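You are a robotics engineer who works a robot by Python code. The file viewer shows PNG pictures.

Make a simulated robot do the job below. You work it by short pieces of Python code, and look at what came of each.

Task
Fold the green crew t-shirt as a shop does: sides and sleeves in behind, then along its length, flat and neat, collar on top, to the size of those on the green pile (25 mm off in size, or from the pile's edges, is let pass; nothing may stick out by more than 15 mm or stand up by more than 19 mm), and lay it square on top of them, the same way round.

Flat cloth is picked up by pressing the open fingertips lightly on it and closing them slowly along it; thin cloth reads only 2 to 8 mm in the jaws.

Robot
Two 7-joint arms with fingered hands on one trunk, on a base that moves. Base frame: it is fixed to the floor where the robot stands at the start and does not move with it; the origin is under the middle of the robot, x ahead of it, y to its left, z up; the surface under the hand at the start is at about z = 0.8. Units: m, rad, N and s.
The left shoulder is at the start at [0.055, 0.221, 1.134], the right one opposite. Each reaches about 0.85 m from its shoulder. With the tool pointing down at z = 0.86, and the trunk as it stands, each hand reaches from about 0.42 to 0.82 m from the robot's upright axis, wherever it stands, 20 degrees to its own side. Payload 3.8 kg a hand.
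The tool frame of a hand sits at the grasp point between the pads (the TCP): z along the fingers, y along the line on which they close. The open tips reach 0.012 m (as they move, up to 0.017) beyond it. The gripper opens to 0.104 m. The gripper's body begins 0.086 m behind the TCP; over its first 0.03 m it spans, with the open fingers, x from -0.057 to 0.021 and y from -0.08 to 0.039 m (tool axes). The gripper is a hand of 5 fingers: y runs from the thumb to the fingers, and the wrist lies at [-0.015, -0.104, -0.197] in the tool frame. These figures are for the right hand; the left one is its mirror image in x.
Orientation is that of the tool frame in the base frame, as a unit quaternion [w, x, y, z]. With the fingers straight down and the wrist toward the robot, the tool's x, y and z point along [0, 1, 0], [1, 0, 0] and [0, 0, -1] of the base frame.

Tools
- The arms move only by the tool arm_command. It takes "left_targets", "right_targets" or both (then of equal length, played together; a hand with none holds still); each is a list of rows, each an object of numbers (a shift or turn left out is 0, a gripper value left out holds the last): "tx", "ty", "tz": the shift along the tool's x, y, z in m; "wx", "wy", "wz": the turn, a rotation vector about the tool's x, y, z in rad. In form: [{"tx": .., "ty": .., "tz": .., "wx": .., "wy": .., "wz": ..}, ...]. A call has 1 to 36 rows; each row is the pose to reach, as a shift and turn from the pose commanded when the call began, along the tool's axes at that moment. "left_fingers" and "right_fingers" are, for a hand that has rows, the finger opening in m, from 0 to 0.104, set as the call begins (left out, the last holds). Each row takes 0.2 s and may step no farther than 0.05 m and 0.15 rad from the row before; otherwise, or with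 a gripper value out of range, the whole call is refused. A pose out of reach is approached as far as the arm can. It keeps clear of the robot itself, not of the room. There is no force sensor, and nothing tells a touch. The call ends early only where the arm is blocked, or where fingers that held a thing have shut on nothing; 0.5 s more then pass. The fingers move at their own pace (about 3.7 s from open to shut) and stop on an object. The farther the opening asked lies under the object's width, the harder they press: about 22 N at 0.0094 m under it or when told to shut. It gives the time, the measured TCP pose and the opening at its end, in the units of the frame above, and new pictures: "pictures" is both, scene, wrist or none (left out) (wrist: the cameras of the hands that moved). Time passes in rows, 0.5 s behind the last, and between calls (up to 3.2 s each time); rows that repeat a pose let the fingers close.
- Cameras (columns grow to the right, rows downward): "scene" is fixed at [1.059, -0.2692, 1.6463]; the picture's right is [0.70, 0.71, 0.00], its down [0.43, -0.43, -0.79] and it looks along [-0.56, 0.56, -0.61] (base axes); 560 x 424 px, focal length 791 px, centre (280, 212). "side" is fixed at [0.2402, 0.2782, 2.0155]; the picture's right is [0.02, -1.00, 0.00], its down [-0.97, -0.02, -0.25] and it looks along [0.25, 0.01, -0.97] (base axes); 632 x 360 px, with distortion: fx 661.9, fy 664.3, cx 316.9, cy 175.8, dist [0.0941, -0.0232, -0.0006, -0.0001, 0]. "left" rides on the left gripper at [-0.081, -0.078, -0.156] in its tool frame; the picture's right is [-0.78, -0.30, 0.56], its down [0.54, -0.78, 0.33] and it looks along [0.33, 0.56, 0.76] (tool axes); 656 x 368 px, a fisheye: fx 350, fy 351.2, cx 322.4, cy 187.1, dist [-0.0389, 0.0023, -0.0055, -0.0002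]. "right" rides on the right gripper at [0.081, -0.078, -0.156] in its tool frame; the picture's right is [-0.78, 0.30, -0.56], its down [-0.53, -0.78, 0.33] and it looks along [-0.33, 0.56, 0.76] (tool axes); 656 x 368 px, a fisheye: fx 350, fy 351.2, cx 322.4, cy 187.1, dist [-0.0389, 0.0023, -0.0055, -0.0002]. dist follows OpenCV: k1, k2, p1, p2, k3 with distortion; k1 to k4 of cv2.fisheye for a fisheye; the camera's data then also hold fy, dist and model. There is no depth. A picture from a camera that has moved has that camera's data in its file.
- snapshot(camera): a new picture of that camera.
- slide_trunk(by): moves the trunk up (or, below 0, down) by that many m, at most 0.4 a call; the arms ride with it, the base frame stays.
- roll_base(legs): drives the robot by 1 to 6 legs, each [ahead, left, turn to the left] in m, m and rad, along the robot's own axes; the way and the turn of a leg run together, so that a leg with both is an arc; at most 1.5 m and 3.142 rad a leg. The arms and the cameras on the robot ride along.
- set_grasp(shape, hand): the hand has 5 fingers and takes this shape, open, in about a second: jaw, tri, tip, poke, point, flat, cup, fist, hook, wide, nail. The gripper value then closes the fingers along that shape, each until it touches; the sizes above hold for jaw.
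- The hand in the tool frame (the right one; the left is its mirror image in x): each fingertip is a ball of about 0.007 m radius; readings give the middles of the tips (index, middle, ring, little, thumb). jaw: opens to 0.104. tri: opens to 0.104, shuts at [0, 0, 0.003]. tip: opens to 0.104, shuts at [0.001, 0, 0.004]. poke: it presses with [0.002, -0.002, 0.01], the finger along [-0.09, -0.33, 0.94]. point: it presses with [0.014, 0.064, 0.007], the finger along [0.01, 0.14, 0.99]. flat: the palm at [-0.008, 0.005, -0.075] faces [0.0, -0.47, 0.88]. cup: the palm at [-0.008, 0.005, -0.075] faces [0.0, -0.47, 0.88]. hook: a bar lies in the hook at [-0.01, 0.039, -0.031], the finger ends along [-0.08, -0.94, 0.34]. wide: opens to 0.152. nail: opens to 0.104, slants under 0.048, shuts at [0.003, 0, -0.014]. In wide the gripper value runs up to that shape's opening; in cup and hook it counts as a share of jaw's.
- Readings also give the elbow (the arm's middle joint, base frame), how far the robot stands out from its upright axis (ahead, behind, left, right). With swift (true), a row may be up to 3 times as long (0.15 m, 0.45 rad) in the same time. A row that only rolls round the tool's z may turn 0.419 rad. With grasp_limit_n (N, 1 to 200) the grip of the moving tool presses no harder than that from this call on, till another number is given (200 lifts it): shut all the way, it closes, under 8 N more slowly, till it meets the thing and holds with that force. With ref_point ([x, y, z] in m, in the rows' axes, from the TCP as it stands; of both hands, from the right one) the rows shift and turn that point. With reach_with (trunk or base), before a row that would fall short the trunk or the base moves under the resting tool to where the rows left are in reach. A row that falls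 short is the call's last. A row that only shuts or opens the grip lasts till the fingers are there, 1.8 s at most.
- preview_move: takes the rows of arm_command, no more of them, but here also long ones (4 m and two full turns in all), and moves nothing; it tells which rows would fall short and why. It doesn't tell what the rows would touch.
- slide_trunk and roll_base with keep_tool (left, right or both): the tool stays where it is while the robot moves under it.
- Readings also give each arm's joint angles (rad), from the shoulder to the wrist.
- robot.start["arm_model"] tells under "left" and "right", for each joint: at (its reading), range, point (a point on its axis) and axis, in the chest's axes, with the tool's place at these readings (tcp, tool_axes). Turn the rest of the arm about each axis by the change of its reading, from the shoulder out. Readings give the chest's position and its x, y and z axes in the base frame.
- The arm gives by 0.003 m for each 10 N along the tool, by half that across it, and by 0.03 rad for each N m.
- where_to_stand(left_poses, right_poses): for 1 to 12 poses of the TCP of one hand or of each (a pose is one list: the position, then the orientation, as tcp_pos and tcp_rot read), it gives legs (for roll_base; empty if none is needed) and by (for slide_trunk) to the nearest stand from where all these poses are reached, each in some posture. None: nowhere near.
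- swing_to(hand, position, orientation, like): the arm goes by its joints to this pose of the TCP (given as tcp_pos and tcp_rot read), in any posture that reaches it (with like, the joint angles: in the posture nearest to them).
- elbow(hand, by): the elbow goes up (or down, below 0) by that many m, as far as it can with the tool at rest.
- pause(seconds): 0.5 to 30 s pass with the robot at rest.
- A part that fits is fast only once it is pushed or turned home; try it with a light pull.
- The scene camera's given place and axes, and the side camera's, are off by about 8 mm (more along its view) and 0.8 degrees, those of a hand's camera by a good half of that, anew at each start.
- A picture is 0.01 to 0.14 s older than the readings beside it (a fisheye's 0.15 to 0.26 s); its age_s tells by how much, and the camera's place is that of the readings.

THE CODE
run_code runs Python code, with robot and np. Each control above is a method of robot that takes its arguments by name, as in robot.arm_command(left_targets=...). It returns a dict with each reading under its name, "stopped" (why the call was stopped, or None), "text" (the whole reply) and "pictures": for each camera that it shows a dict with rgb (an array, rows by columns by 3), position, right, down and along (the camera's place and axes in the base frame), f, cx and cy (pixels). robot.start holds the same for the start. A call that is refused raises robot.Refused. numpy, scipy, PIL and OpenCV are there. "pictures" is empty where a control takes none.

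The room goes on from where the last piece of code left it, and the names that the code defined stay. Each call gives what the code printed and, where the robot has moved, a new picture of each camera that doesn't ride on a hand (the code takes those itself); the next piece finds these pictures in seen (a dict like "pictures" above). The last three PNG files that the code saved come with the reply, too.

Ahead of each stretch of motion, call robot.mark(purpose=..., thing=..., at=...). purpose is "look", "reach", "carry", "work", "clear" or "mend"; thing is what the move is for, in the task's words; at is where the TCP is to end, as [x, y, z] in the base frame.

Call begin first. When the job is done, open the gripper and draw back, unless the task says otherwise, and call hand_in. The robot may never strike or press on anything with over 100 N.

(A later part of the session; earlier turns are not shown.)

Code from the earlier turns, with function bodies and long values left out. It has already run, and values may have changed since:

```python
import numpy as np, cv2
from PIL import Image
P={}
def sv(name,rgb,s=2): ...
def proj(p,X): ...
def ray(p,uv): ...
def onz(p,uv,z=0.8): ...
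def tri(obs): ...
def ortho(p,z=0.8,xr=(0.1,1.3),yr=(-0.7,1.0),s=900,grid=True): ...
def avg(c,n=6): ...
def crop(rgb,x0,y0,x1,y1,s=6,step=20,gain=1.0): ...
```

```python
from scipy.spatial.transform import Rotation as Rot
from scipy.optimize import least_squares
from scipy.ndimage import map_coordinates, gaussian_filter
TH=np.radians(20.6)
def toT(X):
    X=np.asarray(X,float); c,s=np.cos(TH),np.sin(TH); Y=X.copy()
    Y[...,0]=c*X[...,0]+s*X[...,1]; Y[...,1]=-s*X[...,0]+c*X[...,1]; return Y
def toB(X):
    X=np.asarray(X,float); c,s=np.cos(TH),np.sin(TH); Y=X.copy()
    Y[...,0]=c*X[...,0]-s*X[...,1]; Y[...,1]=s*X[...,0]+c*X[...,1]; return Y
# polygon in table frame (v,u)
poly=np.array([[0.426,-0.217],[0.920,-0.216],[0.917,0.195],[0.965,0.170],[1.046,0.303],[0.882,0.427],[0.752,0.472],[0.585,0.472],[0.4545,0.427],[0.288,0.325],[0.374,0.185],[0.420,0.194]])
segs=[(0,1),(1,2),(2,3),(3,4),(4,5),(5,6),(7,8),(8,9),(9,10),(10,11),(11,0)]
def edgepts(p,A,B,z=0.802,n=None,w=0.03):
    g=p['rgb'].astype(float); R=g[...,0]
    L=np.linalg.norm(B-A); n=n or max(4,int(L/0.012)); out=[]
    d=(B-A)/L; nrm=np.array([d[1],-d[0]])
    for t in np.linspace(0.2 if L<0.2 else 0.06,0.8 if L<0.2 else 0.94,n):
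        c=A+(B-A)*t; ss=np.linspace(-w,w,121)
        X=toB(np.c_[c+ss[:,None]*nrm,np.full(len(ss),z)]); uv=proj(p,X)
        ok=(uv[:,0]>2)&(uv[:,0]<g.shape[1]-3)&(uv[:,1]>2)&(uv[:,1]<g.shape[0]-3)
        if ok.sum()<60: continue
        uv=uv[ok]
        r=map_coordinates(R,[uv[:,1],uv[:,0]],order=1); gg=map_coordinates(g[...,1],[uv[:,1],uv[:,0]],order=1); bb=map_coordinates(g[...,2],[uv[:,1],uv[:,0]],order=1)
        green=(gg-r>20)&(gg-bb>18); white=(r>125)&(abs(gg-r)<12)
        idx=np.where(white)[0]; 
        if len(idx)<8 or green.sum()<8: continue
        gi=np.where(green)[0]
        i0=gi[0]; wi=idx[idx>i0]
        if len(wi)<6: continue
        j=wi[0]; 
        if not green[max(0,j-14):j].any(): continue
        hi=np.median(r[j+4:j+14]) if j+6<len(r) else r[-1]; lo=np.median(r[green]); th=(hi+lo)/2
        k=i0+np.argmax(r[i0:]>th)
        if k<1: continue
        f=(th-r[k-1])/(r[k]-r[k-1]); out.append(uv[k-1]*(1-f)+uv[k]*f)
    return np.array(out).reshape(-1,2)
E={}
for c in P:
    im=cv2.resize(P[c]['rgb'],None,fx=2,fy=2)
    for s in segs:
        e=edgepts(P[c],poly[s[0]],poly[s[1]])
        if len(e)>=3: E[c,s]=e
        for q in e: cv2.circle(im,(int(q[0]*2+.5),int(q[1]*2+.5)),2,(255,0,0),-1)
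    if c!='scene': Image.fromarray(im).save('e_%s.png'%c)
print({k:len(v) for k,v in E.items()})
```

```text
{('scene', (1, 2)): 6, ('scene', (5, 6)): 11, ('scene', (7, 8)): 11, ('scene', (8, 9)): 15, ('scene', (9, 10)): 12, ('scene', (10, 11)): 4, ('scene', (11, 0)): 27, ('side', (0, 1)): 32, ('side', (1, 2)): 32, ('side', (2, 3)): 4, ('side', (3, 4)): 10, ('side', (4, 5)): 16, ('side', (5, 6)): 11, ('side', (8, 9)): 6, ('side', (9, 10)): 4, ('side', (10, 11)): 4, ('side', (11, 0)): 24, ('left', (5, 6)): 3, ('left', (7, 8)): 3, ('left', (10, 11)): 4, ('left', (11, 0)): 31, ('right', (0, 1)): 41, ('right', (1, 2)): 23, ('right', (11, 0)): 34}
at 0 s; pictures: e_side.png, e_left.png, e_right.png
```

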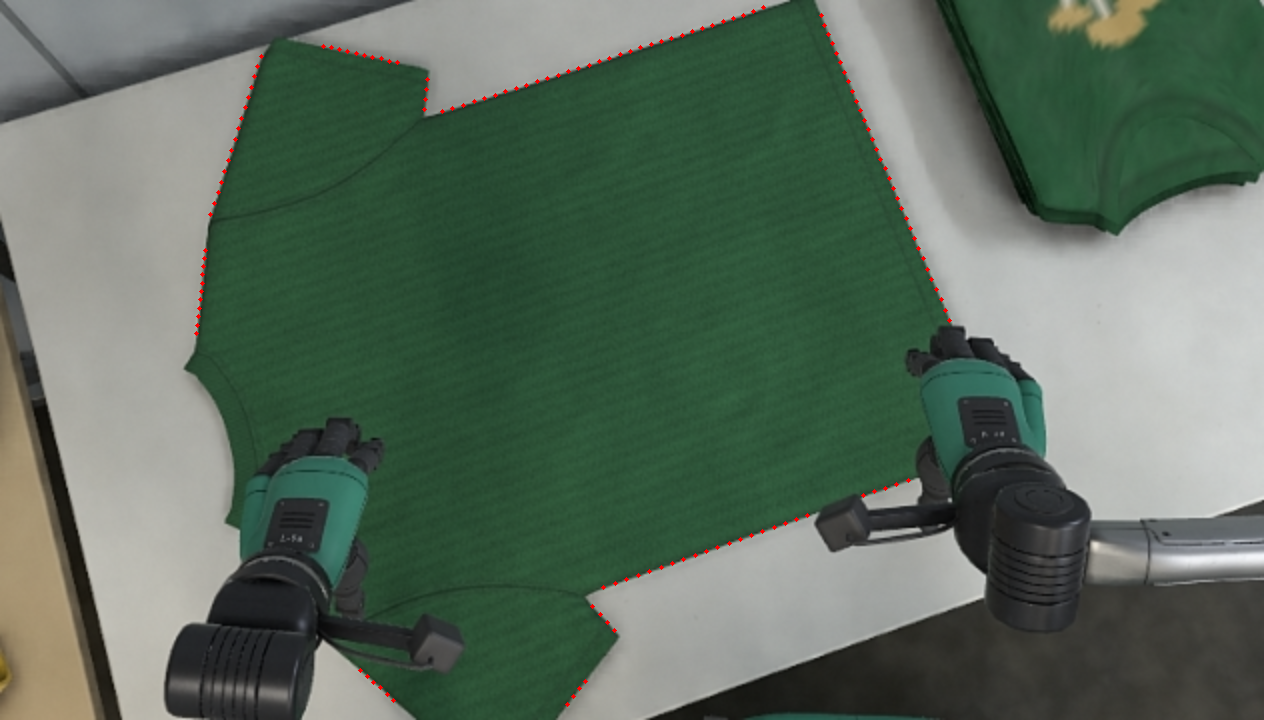

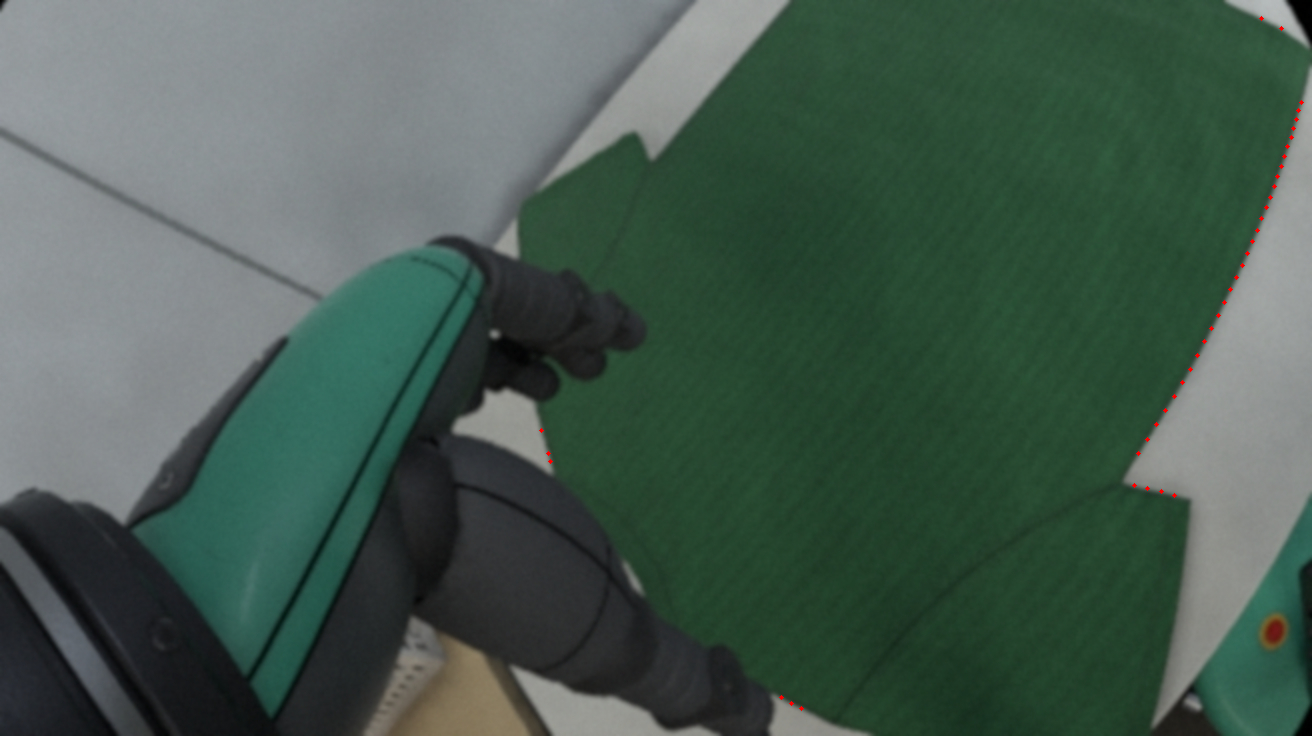

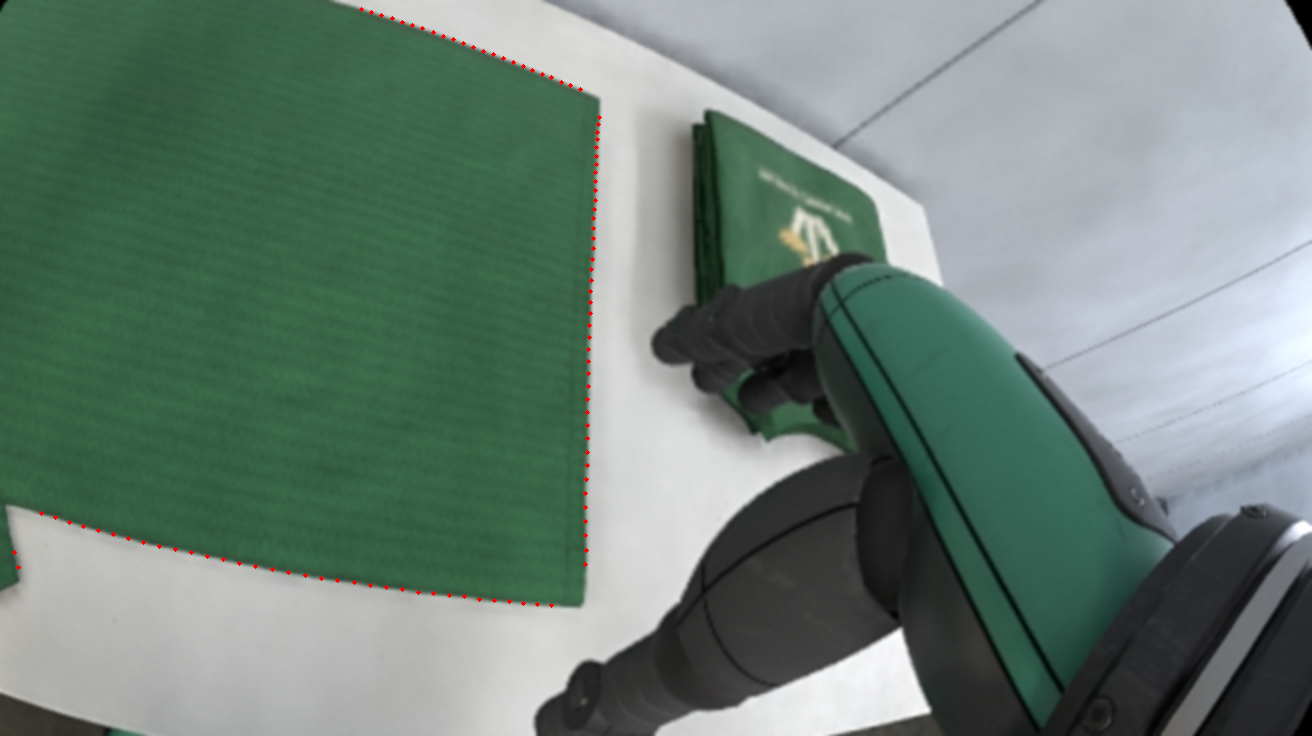

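```python
def corr(p,x):
    q=dict(p); Rm=Rot.from_rotvec(x[3:6]).as_matrix()
    q['position']=p['position']+x[:3]
    for k in('right','down','along'): q[k]=Rm@p[k]
    return q
cams=['scene','side','left','right']
# extra hand picked point features (pixel coords from 2x pictures)
h=lambda a,s:(np.array(a,float)+0.5)/s-0.5
PT={2:[('left',h((652,162),2)),('side',h((426,117),2)),('scene',h((1360,919),2.5))],
    3:[('left',h((637,131),2)),('side',h((429,70),2))],
    11:[('left',h((1124,483),2)),('side',h((585,596),2)),('scene',h((563,670),2.5)),('right',h((7,504),2))],
    10:[('left',h((1191,498),2)),('side',h((619,637),2)),('scene',h((490,667),2.5)),('right',h((20,580),2))],
    0:[('right',h((583,606),2))],1:[('right',h((600,98),2))]}
def res(x):
    C={c:corr(P[c],x[6*i:6*i+6]) for i,c in enumerate(cams)}; z=x[24]; pl=x[25:].reshape(-1,2); r=[]
    for (c,s),e in E.items():
        X=toT(onz(C[c],e,z))[:,:2]; A,B=pl[s[0]],pl[s[1]]; d=(B-A)/np.linalg.norm(B-A)
        r+=list(((X-A)@np.array([d[1],-d[0]]))/0.001/np.sqrt(max(1,len(e)/4)))
    for k,o in PT.items():
        for c,uv in o: r+=list((proj(C[c],toB(np.r_[pl[k],z]))-uv)/1.0)
    for i,c in enumerate(cams):
        sp,sr=(0.006,np.radians(0.55)) if i<2 else (0.004,np.radians(0.35))
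        r+=list(x[6*i:6*i+3]/sp)+list(x[6*i+3:6*i+6]/sr)
    r.append((z-0.803)/0.01); r+=list((pl-poly).ravel()/0.03)
    return np.array(r)
x0=np.r_[np.zeros(24),0.803,poly.ravel()]
S=least_squares(res,x0,loss='soft_l1'); x=S.x
np.set_printoptions(precision=4,suppress=True,linewidth=160)
print(S.cost,x[:24].reshape(4,6),x[24]); print(x[25:].reshape(-1,2))
print('sd',np.sqrt(np.diag(np.linalg.inv(S.jac.T@S.jac)))[24:29])
CC={c:x[6*i:6*i+6] for i,c in enumerate(cams)}
C={c:corr(P[c],CC[c]) for c in cams}
def Rq(q): return Rot.from_quat([q[1],q[2],q[3],q[0]])
st=robot.start
for c in ['scene','left','right']:
    im=cv2.resize(P[c]['rgb'],None,fx=2.5,fy=2.5,interpolation=cv2.INTER_CUBIC)
    for hd in('left','right'):
        T=Rq(st[hd+'_tcp_rot']).apply(np.array(st[hd+'_fingertips']))+st[hd+'_tcp_pos']
        for q,col in((P[c],(255,255,0)),(C[c],(255,0,0))):
            for uv in proj(q,T): cv2.circle(im,tuple(((uv+.5)*2.5).astype(int).tolist()),3,col,-1)
    Image.fromarray(im).save('f_%s.png'%c)
```

```text
11.521546014095943 [[-0.0049 -0.0016 -0.0031 -0.0003 -0.0018 -0.0019]
 [-0.0035  0.0016  0.0048  0.0014 -0.0005  0.0015]
 [ 0.0021  0.0017 -0.0005  0.0038  0.0019  0.0052]
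 [ 0.001  -0.0012 -0.0007  0.0001 -0.0036  0.    ]] 0.8075555875553779
[[ 0.4251 -0.2173]
 [ 0.9158 -0.2147]
 [ 0.9153  0.1942]
 [ 0.9628  0.1745]
 [ 1.0494  0.3145]
 [ 0.8758  0.4219]
 [ 0.7504  0.4675]
 [ 0.5867  0.4674]
 [ 0.4607  0.4203]
 [ 0.2877  0.3148]
 [ 0.3785  0.1747]
 [ 0.4226  0.1936]]
sd [0.0044 0.0033 0.0039 0.0047 0.0041]
at 0 s; pictures: f_scene.png, f_left.png, f_right.png
```

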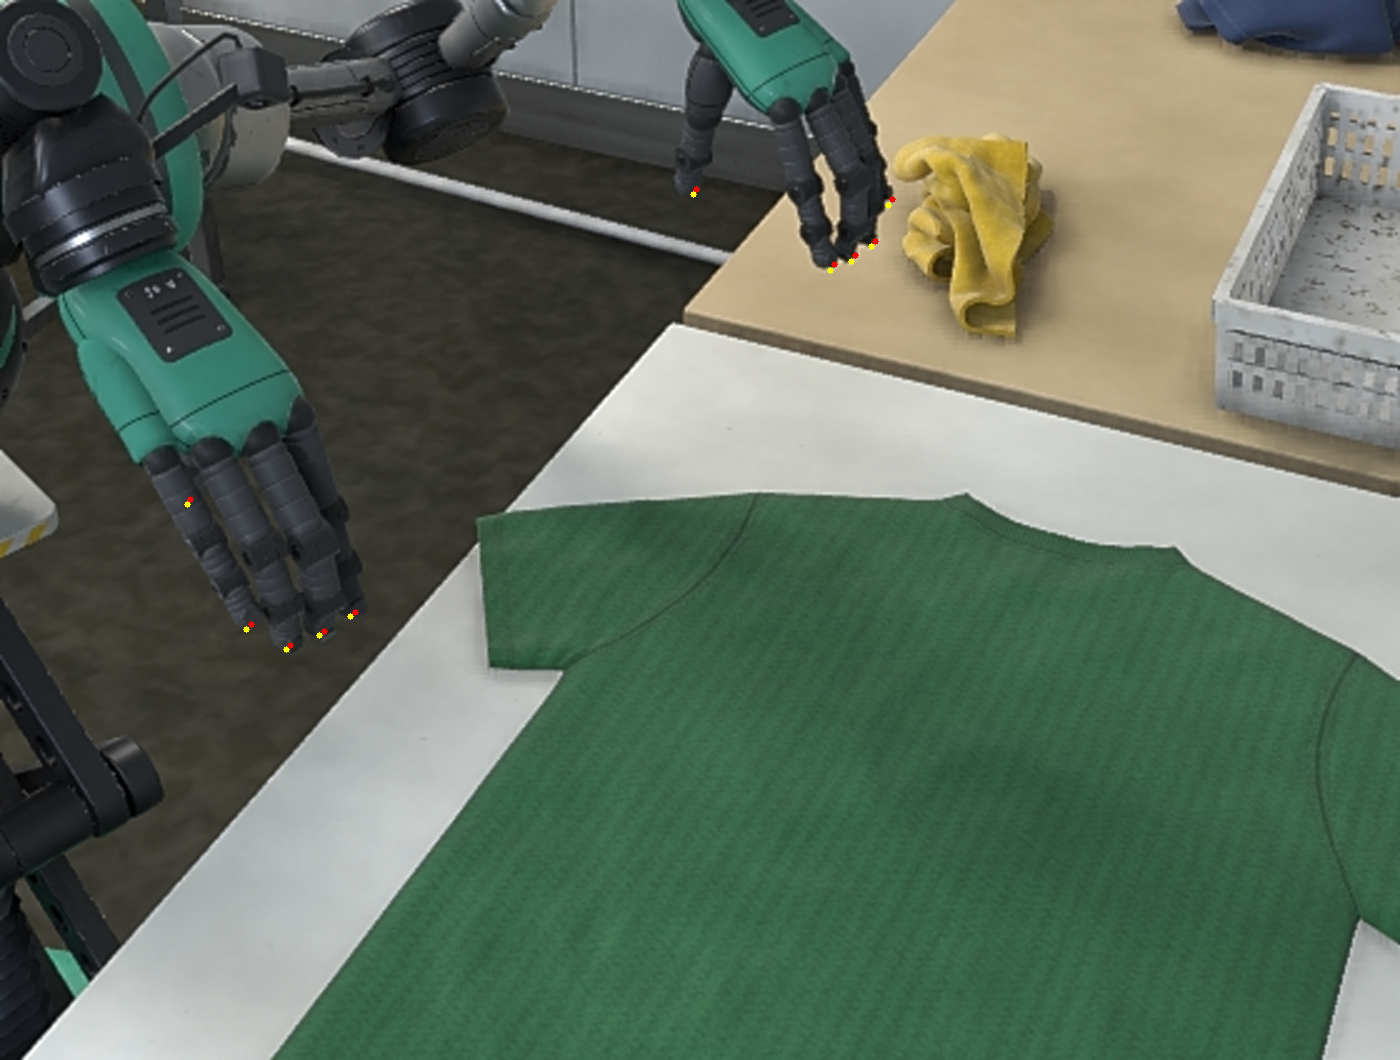

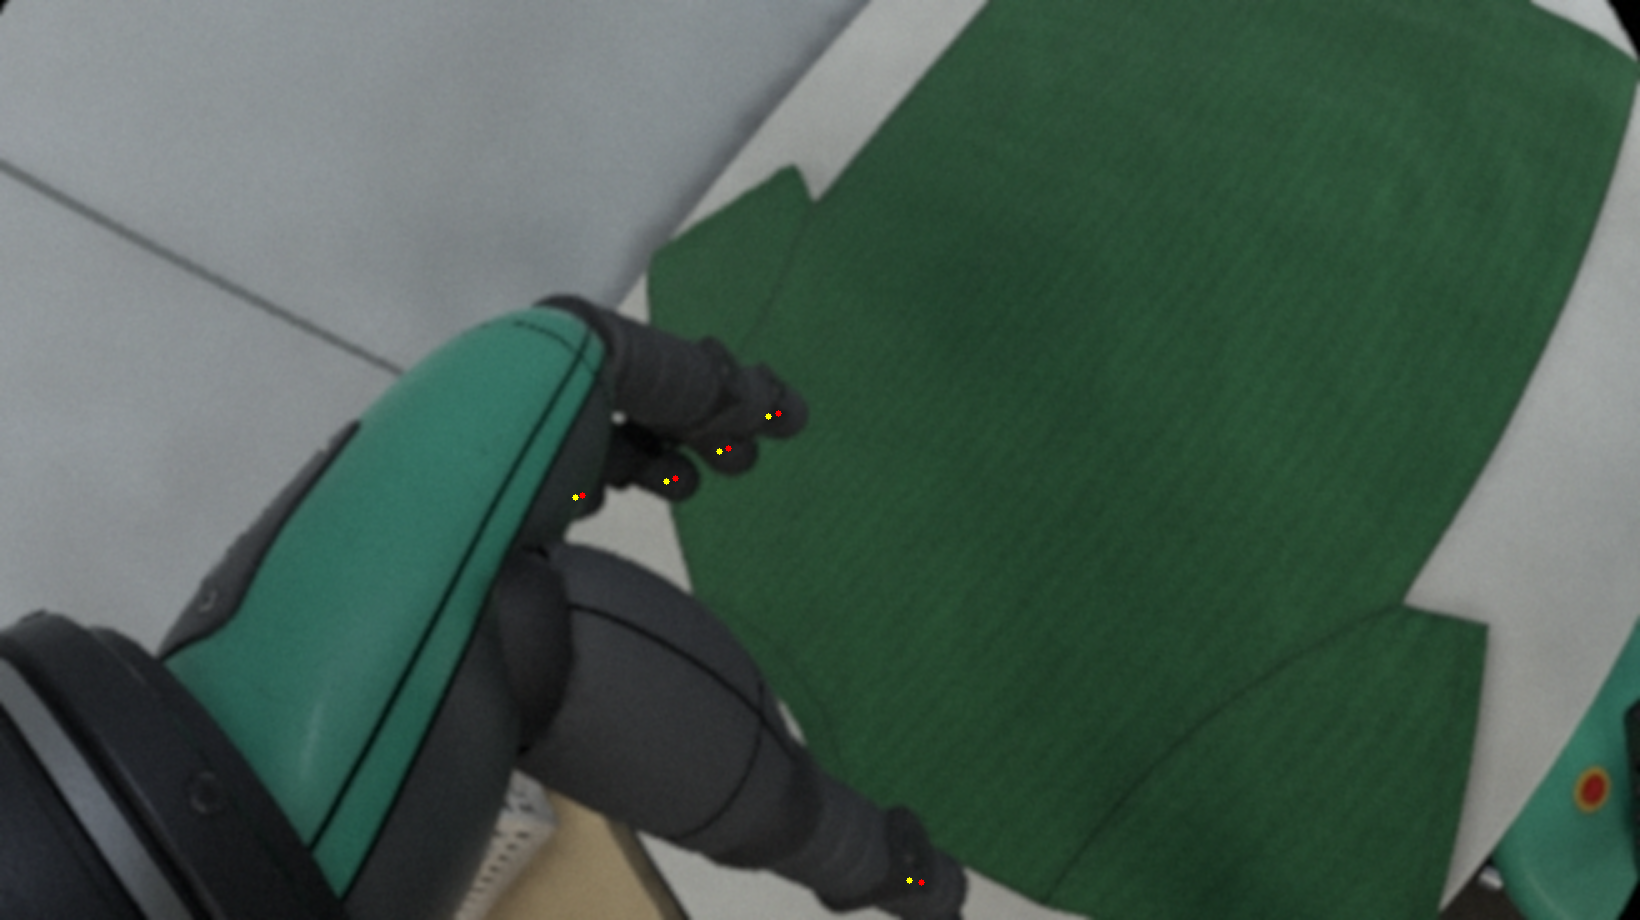

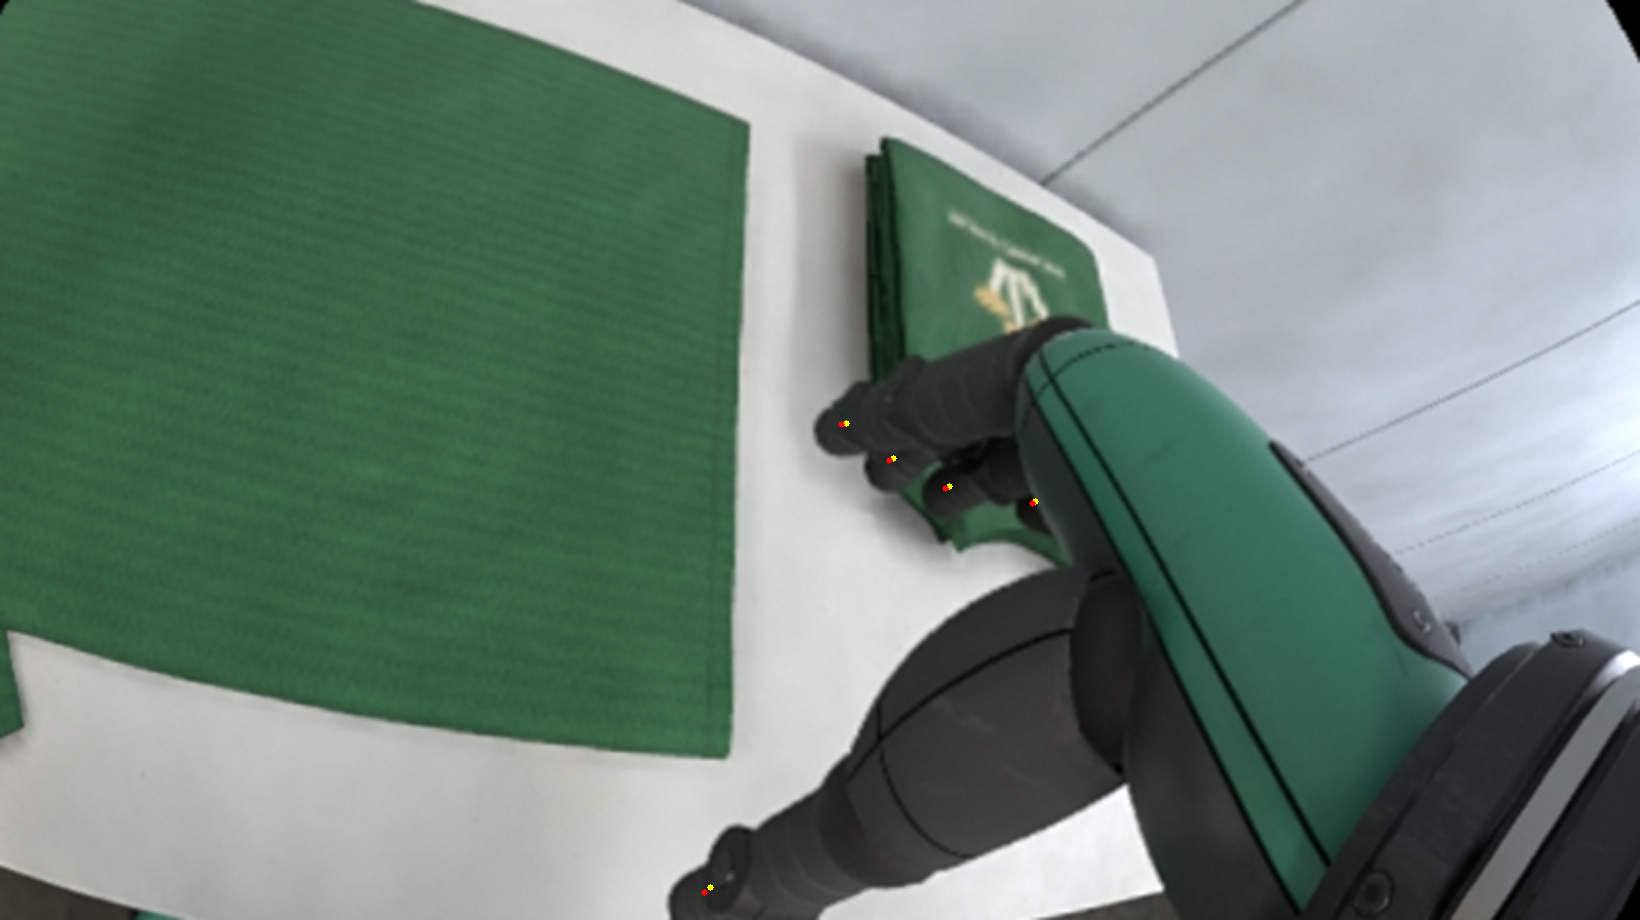

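```python
def orthoT(p,z=0.807,vr=(0.2,1.15),ur=(-0.8,0.65),s=1000,grid=0.1,gain=1.0):
    H=int((vr[1]-vr[0])*s);W=int((ur[1]-ur[0])*s)
    xx=vr[1]-np.arange(H)/s; yy=ur[1]-np.arange(W)/s
    X=toB(np.stack([np.repeat(xx[:,None],W,1),np.repeat(yy[None],H,0),np.full((H,W),z)],-1))
    uv=proj(p,X).astype(np.float32)
    im=cv2.remap(p['rgb'],uv[...,0],uv[...,1],cv2.INTER_CUBIC)
    im=np.clip(im*float(gain),0,255).astype(np.uint8).copy()
    if grid:
        ov=im.copy()
        for x in np.arange(np.ceil(vr[0]/grid)*grid,vr[1],grid):
            r=int(round((vr[1]-x)*s)); cv2.line(ov,(0,r),(W,r),(255,255,0),1); cv2.putText(im,'%.2f'%x,(2,r-2),0,0.5,(255,0,0),1); cv2.putText(ov,'%.2f'%x,(2,r-2),0,0.5,(255,0,0),1)
        for y in np.arange(np.ceil(ur[0]/grid)*grid,ur[1],grid):
            c=int(round((ur[1]-y)*s)); cv2.line(ov,(c,0),(c,H),(255,255,0),1); cv2.putText(im,'%.2f'%y,(c+2,14),0,0.5,(255,0,0),1); cv2.putText(ov,'%.2f'%y,(c+2,14),0,0.5,(255,0,0),1)
        im=cv2.addWeighted(im,0.65,ov,0.35,0)
    return im
print('shirt collar tips',toT(onz(C['side'],[h((185,367),2),h((226,521),2)],0.8075)),toT(onz(C['scene'],[h((967,493),2.5),h((1176,547),2.5)],0.8075)))
for z in(0.805,0.83,0.85,0.87,0.89):
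    print(z,'side',toT(onz(C['side'],[(556,112.5),(631.5,85),(518,101),(476,0),(628,0)],z))[:,:2].ravel())
    print(z,'right',toT(onz(C['right'],[(346.5,62),(348,150),(354,55),(361,140),(435,97),(442,128),(382,217)],z))[:,:2].ravel())
print(tri([(C['side'],(557.5,117.5)),(C['right'],(383,220.5))]))
print(tri([(C['side'],(532,8)),(C['right'],(395,119))]))
a=orthoT(C['side'],0.86,(0.5,1.1),(-0.75,-0.2),1300,0.05,1.4);b=orthoT(C['right'],0.86,(0.5,1.1),(-0.75,-0.2),1300,0.05,1.2)
Image.fromarray(np.hstack([a,b])).save('a.png')
Image.fromarray(orthoT(C['side'])).save('b.png')
```

```text
shirt collar tips [[0.7453 0.4778 0.8075]
 [0.5934 0.4782 0.8075]] [[0.5932 0.4805 0.8075]
 [0.7432 0.4812 0.8075]]
0.805 side [ 0.5898 -0.3991  0.5936 -0.5554  0.6353 -0.3408  0.8616 -0.3461  0.7592 -0.6255]
0.805 right [ 0.9448 -0.3378  0.7108 -0.3298  0.9821 -0.362   0.7445 -0.3637  0.9935 -0.6572  0.8878 -0.6588  0.5923 -0.4052]
0.83 side [ 0.5842 -0.3872  0.5879 -0.5403  0.6289 -0.3301  0.8504 -0.3353  0.7502 -0.6089]
0.83 right [ 0.9136 -0.3176  0.6926 -0.31    0.9488 -0.3404  0.7244 -0.342   0.9596 -0.6192  0.8597 -0.6207  0.5807 -0.3813]
0.85 side [ 0.5798 -0.3777  0.5834 -0.5282  0.6237 -0.3215  0.8415 -0.3267  0.743  -0.5957]
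0.85 right [ 0.8886 -0.3014  0.678  -0.2942  0.9221 -0.3232  0.7083 -0.3247  0.9324 -0.5888  0.8373 -0.5902  0.5714 -0.3621]
0.87 side [ 0.5754 -0.3682  0.5789 -0.5161  0.6185 -0.313   0.8326 -0.3181  0.7357 -0.5825]
0.87 right [ 0.8636 -0.2852  0.6634 -0.2784  0.8955 -0.3059  0.6923 -0.3074  0.9052 -0.5584  0.8148 -0.5597  0.5621 -0.3429]
0.89 side [ 0.5709 -0.3587  0.5744 -0.504   0.6133 -0.3044  0.8237 -0.3094  0.7285 -0.5693]
0.89 right [ 0.8386 -0.2691  0.6488 -0.2625  0.8688 -0.2886  0.6762 -0.29    0.8781 -0.528   0.7924 -0.5293  0.5528 -0.3237]
(array([ 0.6752, -0.16  ,  0.826 ]), [array([-0.3, -0.2]), array([0.1, 0.3])])
(array([ 0.8849, -0.1136,  0.8544]), [array([-0.5, -0.1]), array([0.3, 0.3])])
at 0 s; pictures: a.png, b.png
```

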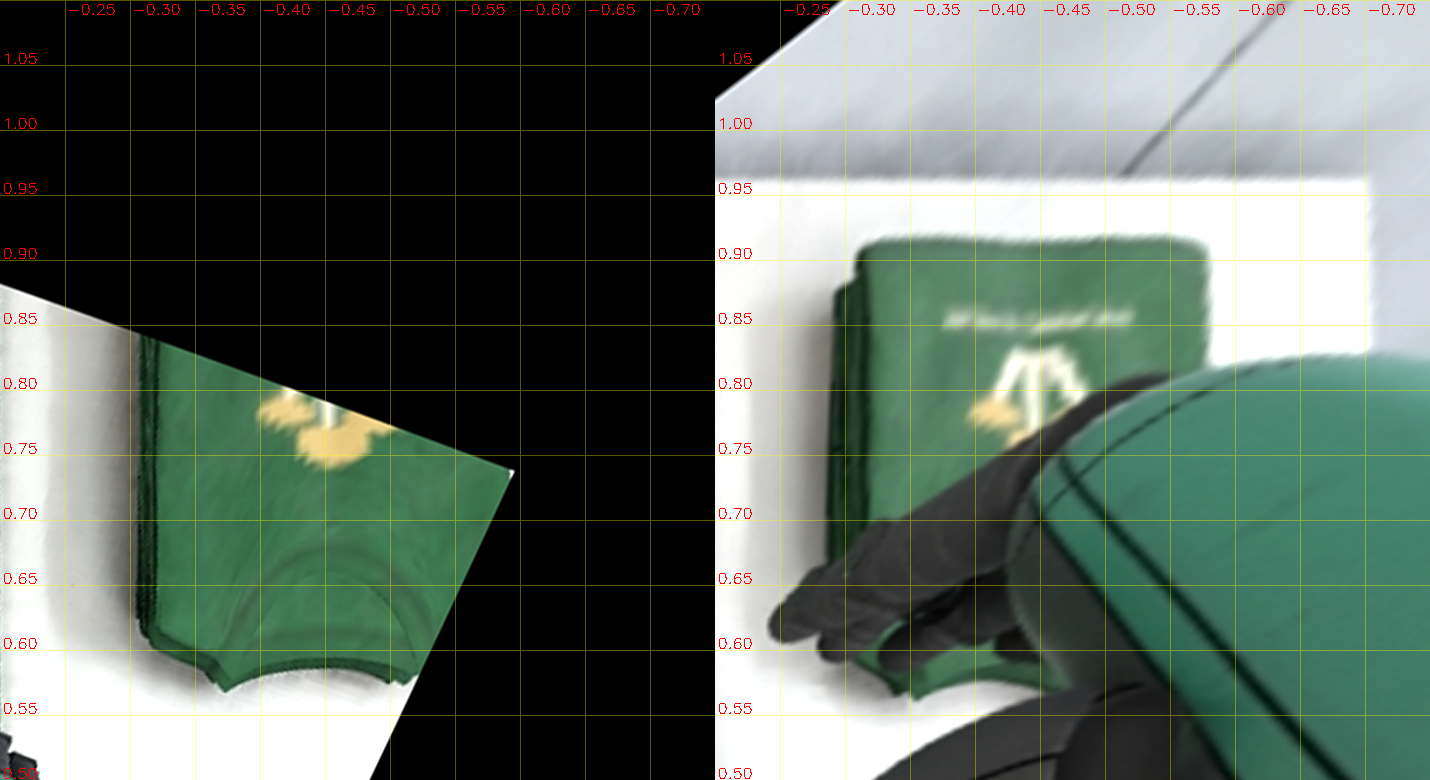

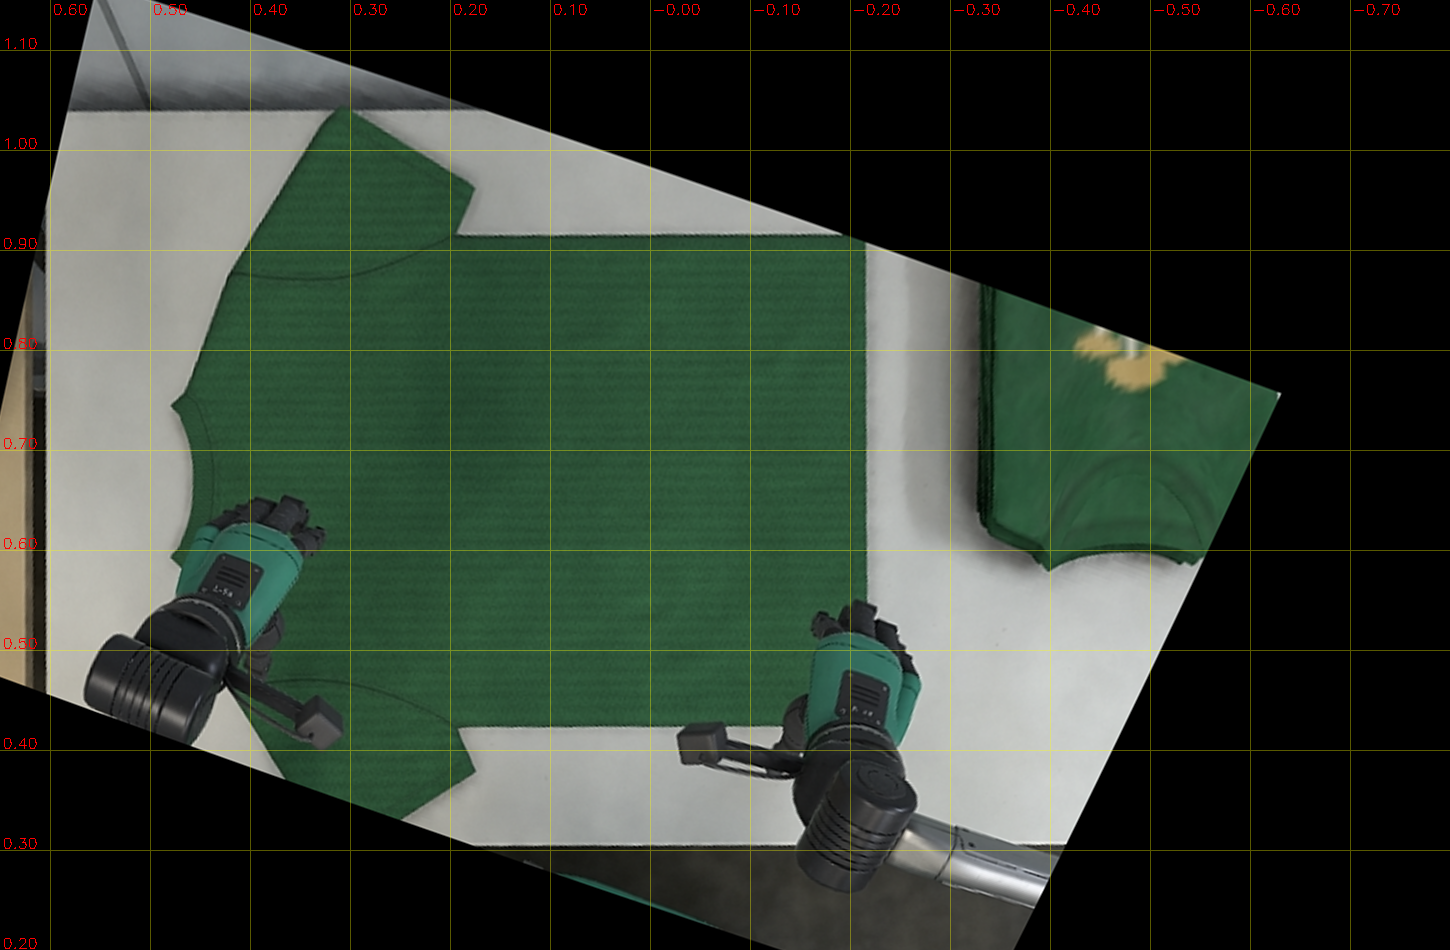

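```python
for nm,uv in [('plate',h((57,520),2.5)),('link',h((160,785),2.5)),('link2',h((95,960),2.5)),('chest',h((203,200),2.5)),('teal',h((80,980),2.5))]:
    d=ray(C['scene'],[uv])[0]; o=C['scene']['position']
    print(nm,[np.round(o+d*(y-o[1])/d[1],3) for y in(0,0.05,0.1,0.15,0.2,0.3)])
for z in (0.2,0.3,0.4): print(z,onz(C['side'],[h((705,718),2),h((830,713),2),h((940,718),2)],z)[:,:2].ravel(), onz(C['left'],[h((1275,632),2),h((1197,690),2)],z)[:,:2].ravel())
R0=Rot.from_matrix(np.array([[0,1,0],[1,0,0],[0,0,-1.]]).T)
def ori(yaw=0,pitch=0,roll=0):
    # table frame: yaw (deg, ccw) of the thumb->fingers line from +v; pitch>0 swings the finger direction toward the fingers' side
    return Rot.from_euler('z',TH+np.radians(yaw))*Rot.from_euler('y',-np.radians(pitch))*Rot.from_euler('x',np.radians(roll))*R0
def qq(R):
    q=R.as_quat(); return [float(q[3]),float(q[0]),float(q[1]),float(q[2])]
def pose(v,u,z,R): return [float(a) for a in toB([v,u,z])]+qq(R)
print(ori(0,30).as_matrix())
def wts(L,Rr):
    r=robot.where_to_stand(left_poses=L,right_poses=Rr); print(r['text'][:600])
wts([pose(0.98,0.26,0.815,ori())],[pose(0.88,-0.19,0.815,ori())])
wts([pose(0.98,0.26,0.815,ori()),pose(0.62,0.26,0.83,ori(0,30))],[pose(0.88,-0.19,0.815,ori()),pose(0.73,-0.19,0.83,ori(0,30))])
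wts([pose(0.35,0.26,0.815,ori()),pose(0.72,0.26,0.83,ori(0,-20))],[pose(0.45,-0.19,0.815,ori()),pose(0.61,-0.19,0.83,ori(0,-20))])
```

```text
plate [array([0.401, 0.   , 1.144]), array([0.281, 0.05 , 1.052]), array([0.16, 0.1 , 0.96]), array([0.04 , 0.15 , 0.868]), array([-0.081,  0.2  ,  0.776]), array([-0.322,  0.3  ,  0.592])]
link [array([0.441, 0.   , 1.018]), array([0.328, 0.05 , 0.903]), array([0.215, 0.1  , 0.787]), array([0.102, 0.15 , 0.672]), array([-0.012,  0.2  ,  0.557]), array([-0.238,  0.3  ,  0.326])]
link2 [array([0.306, 0.   , 0.787]), array([0.168, 0.05 , 0.628]), array([0.03, 0.1 , 0.47]), array([-0.108,  0.15 ,  0.312]), array([-0.247,  0.2  ,  0.154]), array([-0.523,  0.3  , -0.163])]
chest [array([0.567, 0.   , 1.356]), array([0.477, 0.05 , 1.303]), array([0.387, 0.1  , 1.25 ]), array([0.297, 0.15 , 1.197]), array([0.207, 0.2  , 1.144]), array([0.027, 0.3  , 1.038])]
teal [array([0.274, 0.   , 0.742]), array([0.13 , 0.05 , 0.576]), array([-0.014,  0.1  ,  0.41 ]), array([-0.158,  0.15 ,  0.243]), array([-0.302,  0.2  ,  0.077]), array([-0.59 ,  0.3  , -0.256])]
0.2 [ 0.2202  0.1888  0.2315  0.0245  0.2302 -0.1189] [0.0637 0.1137 0.0669 0.2592]
0.3 [ 0.2211  0.1938  0.2318  0.0386  0.2305 -0.097 ] [0.0841 0.1415 0.0871 0.273 ]
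0.4 [ 0.222   0.1988  0.2321  0.0526  0.2309 -0.0751] [0.1046 0.1693 0.1073 0.2868]
[[-0.3518  0.8107  0.468 ]
 [ 0.9361  0.3047  0.1759]
 [ 0.      0.5    -0.866 ]]
legs: [[0.225, 0.075, 0.0], [0.0, 0.0, 0.262]]
by: -0.1
legs: None
by: None
legs: [[0.15, -0.075, 0.0], [0.0, 0.0, -0.262]]
by: -0.1
at 0 s; pictures: scene, side
```

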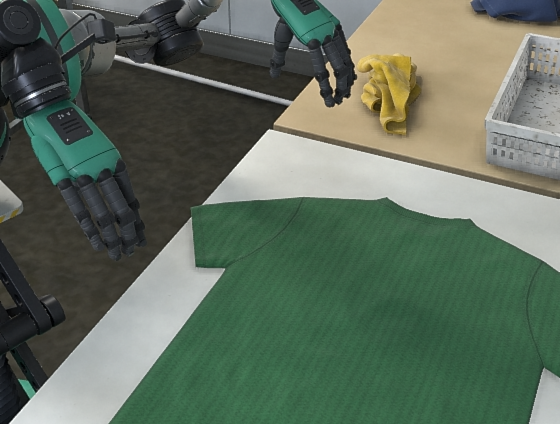

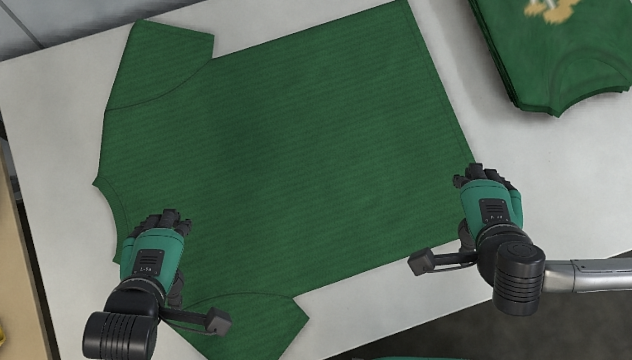

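```python
AM=robot.start['arm_model']
def rod(a,t):
    K=np.array([[0,-a[2],a[1]],[a[2],0,-a[0]],[-a[1],a[0],0]]); return np.eye(3)+np.sin(t)*K+(1-np.cos(t))*K@K
MD={h_:dict(at=np.array(m['at']),rng=np.array(m['range']),pt=np.array(m['point']),ax=np.array(m['axis'])/np.linalg.norm(m['axis'],axis=1,keepdims=True),tcp=np.array(m['tcp']),R=Rot.from_matrix(np.array(m['tool_axes']).T).as_matrix()) for h_,m in AM.items()}
def fk(hd,q,full=False):
    m=MD[hd]; R=np.eye(3); t=np.zeros(3); pts=[];axs=[]
    for i in range(7):
        pts.append(R@m['pt'][i]+t); axs.append(R@m['ax'][i])
        Ri=rod(m['ax'][i],q[i]-m['at'][i]); t=t+R@(m['pt'][i]-Ri@m['pt'][i]); R=R@Ri
    p=R@m['tcp']+t; Rt=R@m['R']
    return (p,Rt,np.array(pts),np.array(axs)) if full else (p,Rt)
def ik(hd,p,R,q0,it=60,mar=0.04):
    m=MD[hd]; q=np.array(q0,float); lo=m['rng'][:,0]+mar; hi=m['rng'][:,1]-mar; mid=(lo+hi)/2; hw=(hi-lo)/2
    for k in range(it):
        pp,Rt,pts,axs=fk(hd,q,True)
        e=np.r_[p-pp,0.3*Rot.from_matrix(R@Rt.T).as_rotvec()]
        J=np.r_[np.cross(axs,pp-pts).T,0.3*axs.T]
        Jp=J.T@np.linalg.inv(J@J.T+2e-4*np.eye(6))
        g=-((q-mid)/hw)**5*0.15*(k<it-12)
        dq=Jp@e+(np.eye(7)-Jp@J)@g
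        dq*=min(1,0.3/np.abs(dq).max()); q=np.clip(q+dq,lo,hi)
    pp,Rt,pts,axs=fk(hd,q,True)
    return q,np.linalg.norm(np.r_[p-pp,0.3*Rot.from_matrix(R@Rt.T).as_rotvec()]),pts
for hd in('left','right'):
    p,R,pts,axs=fk(hd,MD[hd]['at'],True); print(np.linalg.norm(pts[3]-pts[1]),np.linalg.norm(pts[5]-pts[3]),R.T@(pts[5]-p),R.T@axs[6])
Image.fromarray(crop(P['scene']['rgb'],0,0,200,424,3,gain=2.2)).save('a.png')
Image.fromarray(crop(P['left']['rgb'],540,220,656,368,6,gain=2.2)).save('b.png')
def rel(p0,R0_,p,R):
    t=R0_.inv().apply(np.array(p)-np.array(p0)); w=(R0_.inv()*R).as_rotvec()
    return dict(tx=float(t[0]),ty=float(t[1]),tz=float(t[2]),wx=float(w[0]),wy=float(w[1]),wz=float(w[2]))
for v in (0.80,0.85,0.9,0.95):
    r=robot.preview_move(left_targets=[rel(st['left_tcp_pos'],Rq(st['left_tcp_rot']),[v,0.22,0.815],R0)]); print(v,r['text'][:700])
```

```text
0.293541717648446 0.32930898864136704 [ 0.015  -0.1045 -0.1972] [-0.     -0.6018 -0.7986]
0.2935500638732685 0.3292617955366216 [-0.015  -0.1045 -0.1973] [0.     0.6018 0.7986]
0.8 left hand would fall short: row 1 (row 1: the arm is stretched; short by 0.035 m and 0.0 rad; the last pose is in reach with the trunk moved by -0.15 m; with reach_with the robot looks for a place from which the rows are in reach)
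left fingertips at the last pose, as now bent (base frame): [[0.857, 0.214, 0.812], [0.858, 0.231, 0.811], [0.859, 0.248, 0.815], [0.856, 0.263, 0.834], [0.74, 0.22, 0.813]]
0.85 left hand would fall short: row 1 (row 1: the arm is stretched; short by 0.094 m and 0.0 rad; the last pose is in reach with the trunk moved by -0.2 m; with reach_with the robot looks for a place from which the rows are in reach)
left fingertips at the last pose, as now bent (base frame): [[0.907, 0.214, 0.812], [0.908, 0.231, 0.811], [0.909, 0.248, 0.815], [0.906, 0.263, 0.834], [0.79, 0.22, 0.813]]
0.9 left hand would fall short: row 1 (row 1: the arm is stretched; short by 0.151 m and 0.0 rad; no clear posture reaches the last pose from here; it does with the base 0.1 m ahead and 0.0 to the left and the trunk moved by -0.15; with reach_with the robot looks for a place from which the rows are in reach)
left fingertips at the last pose, as now bent (base frame): [[0.957, 0.214, 0.812], [0.958, 0.231, 0.811], [0.959, 0.248, 0.815], [0.956, 0.263, 0.834], [0.84, 0.22, 0.813]]
0.95 left hand would fall short: row 1 (row 1: the arm is stretched; short by 0.206 m and 0.0 rad; no clear posture reaches the last pose from here; it does with the base 0.2 m ahead and 0.0 to the left and the trunk moved by -0.15; with reach_with the robot looks for a place from which the rows are in reach)
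left fingertips at the last pose, as now bent (base frame): [[1.007, 0.214, 0.811], [1.008, 0.231, 0.81], [1.009, 0.248, 0.814], [1.006, 0.263, 0.833], [0.89, 0.22, 0.813]]
at 0 s; pictures: scene, side, a.png, b.png
```

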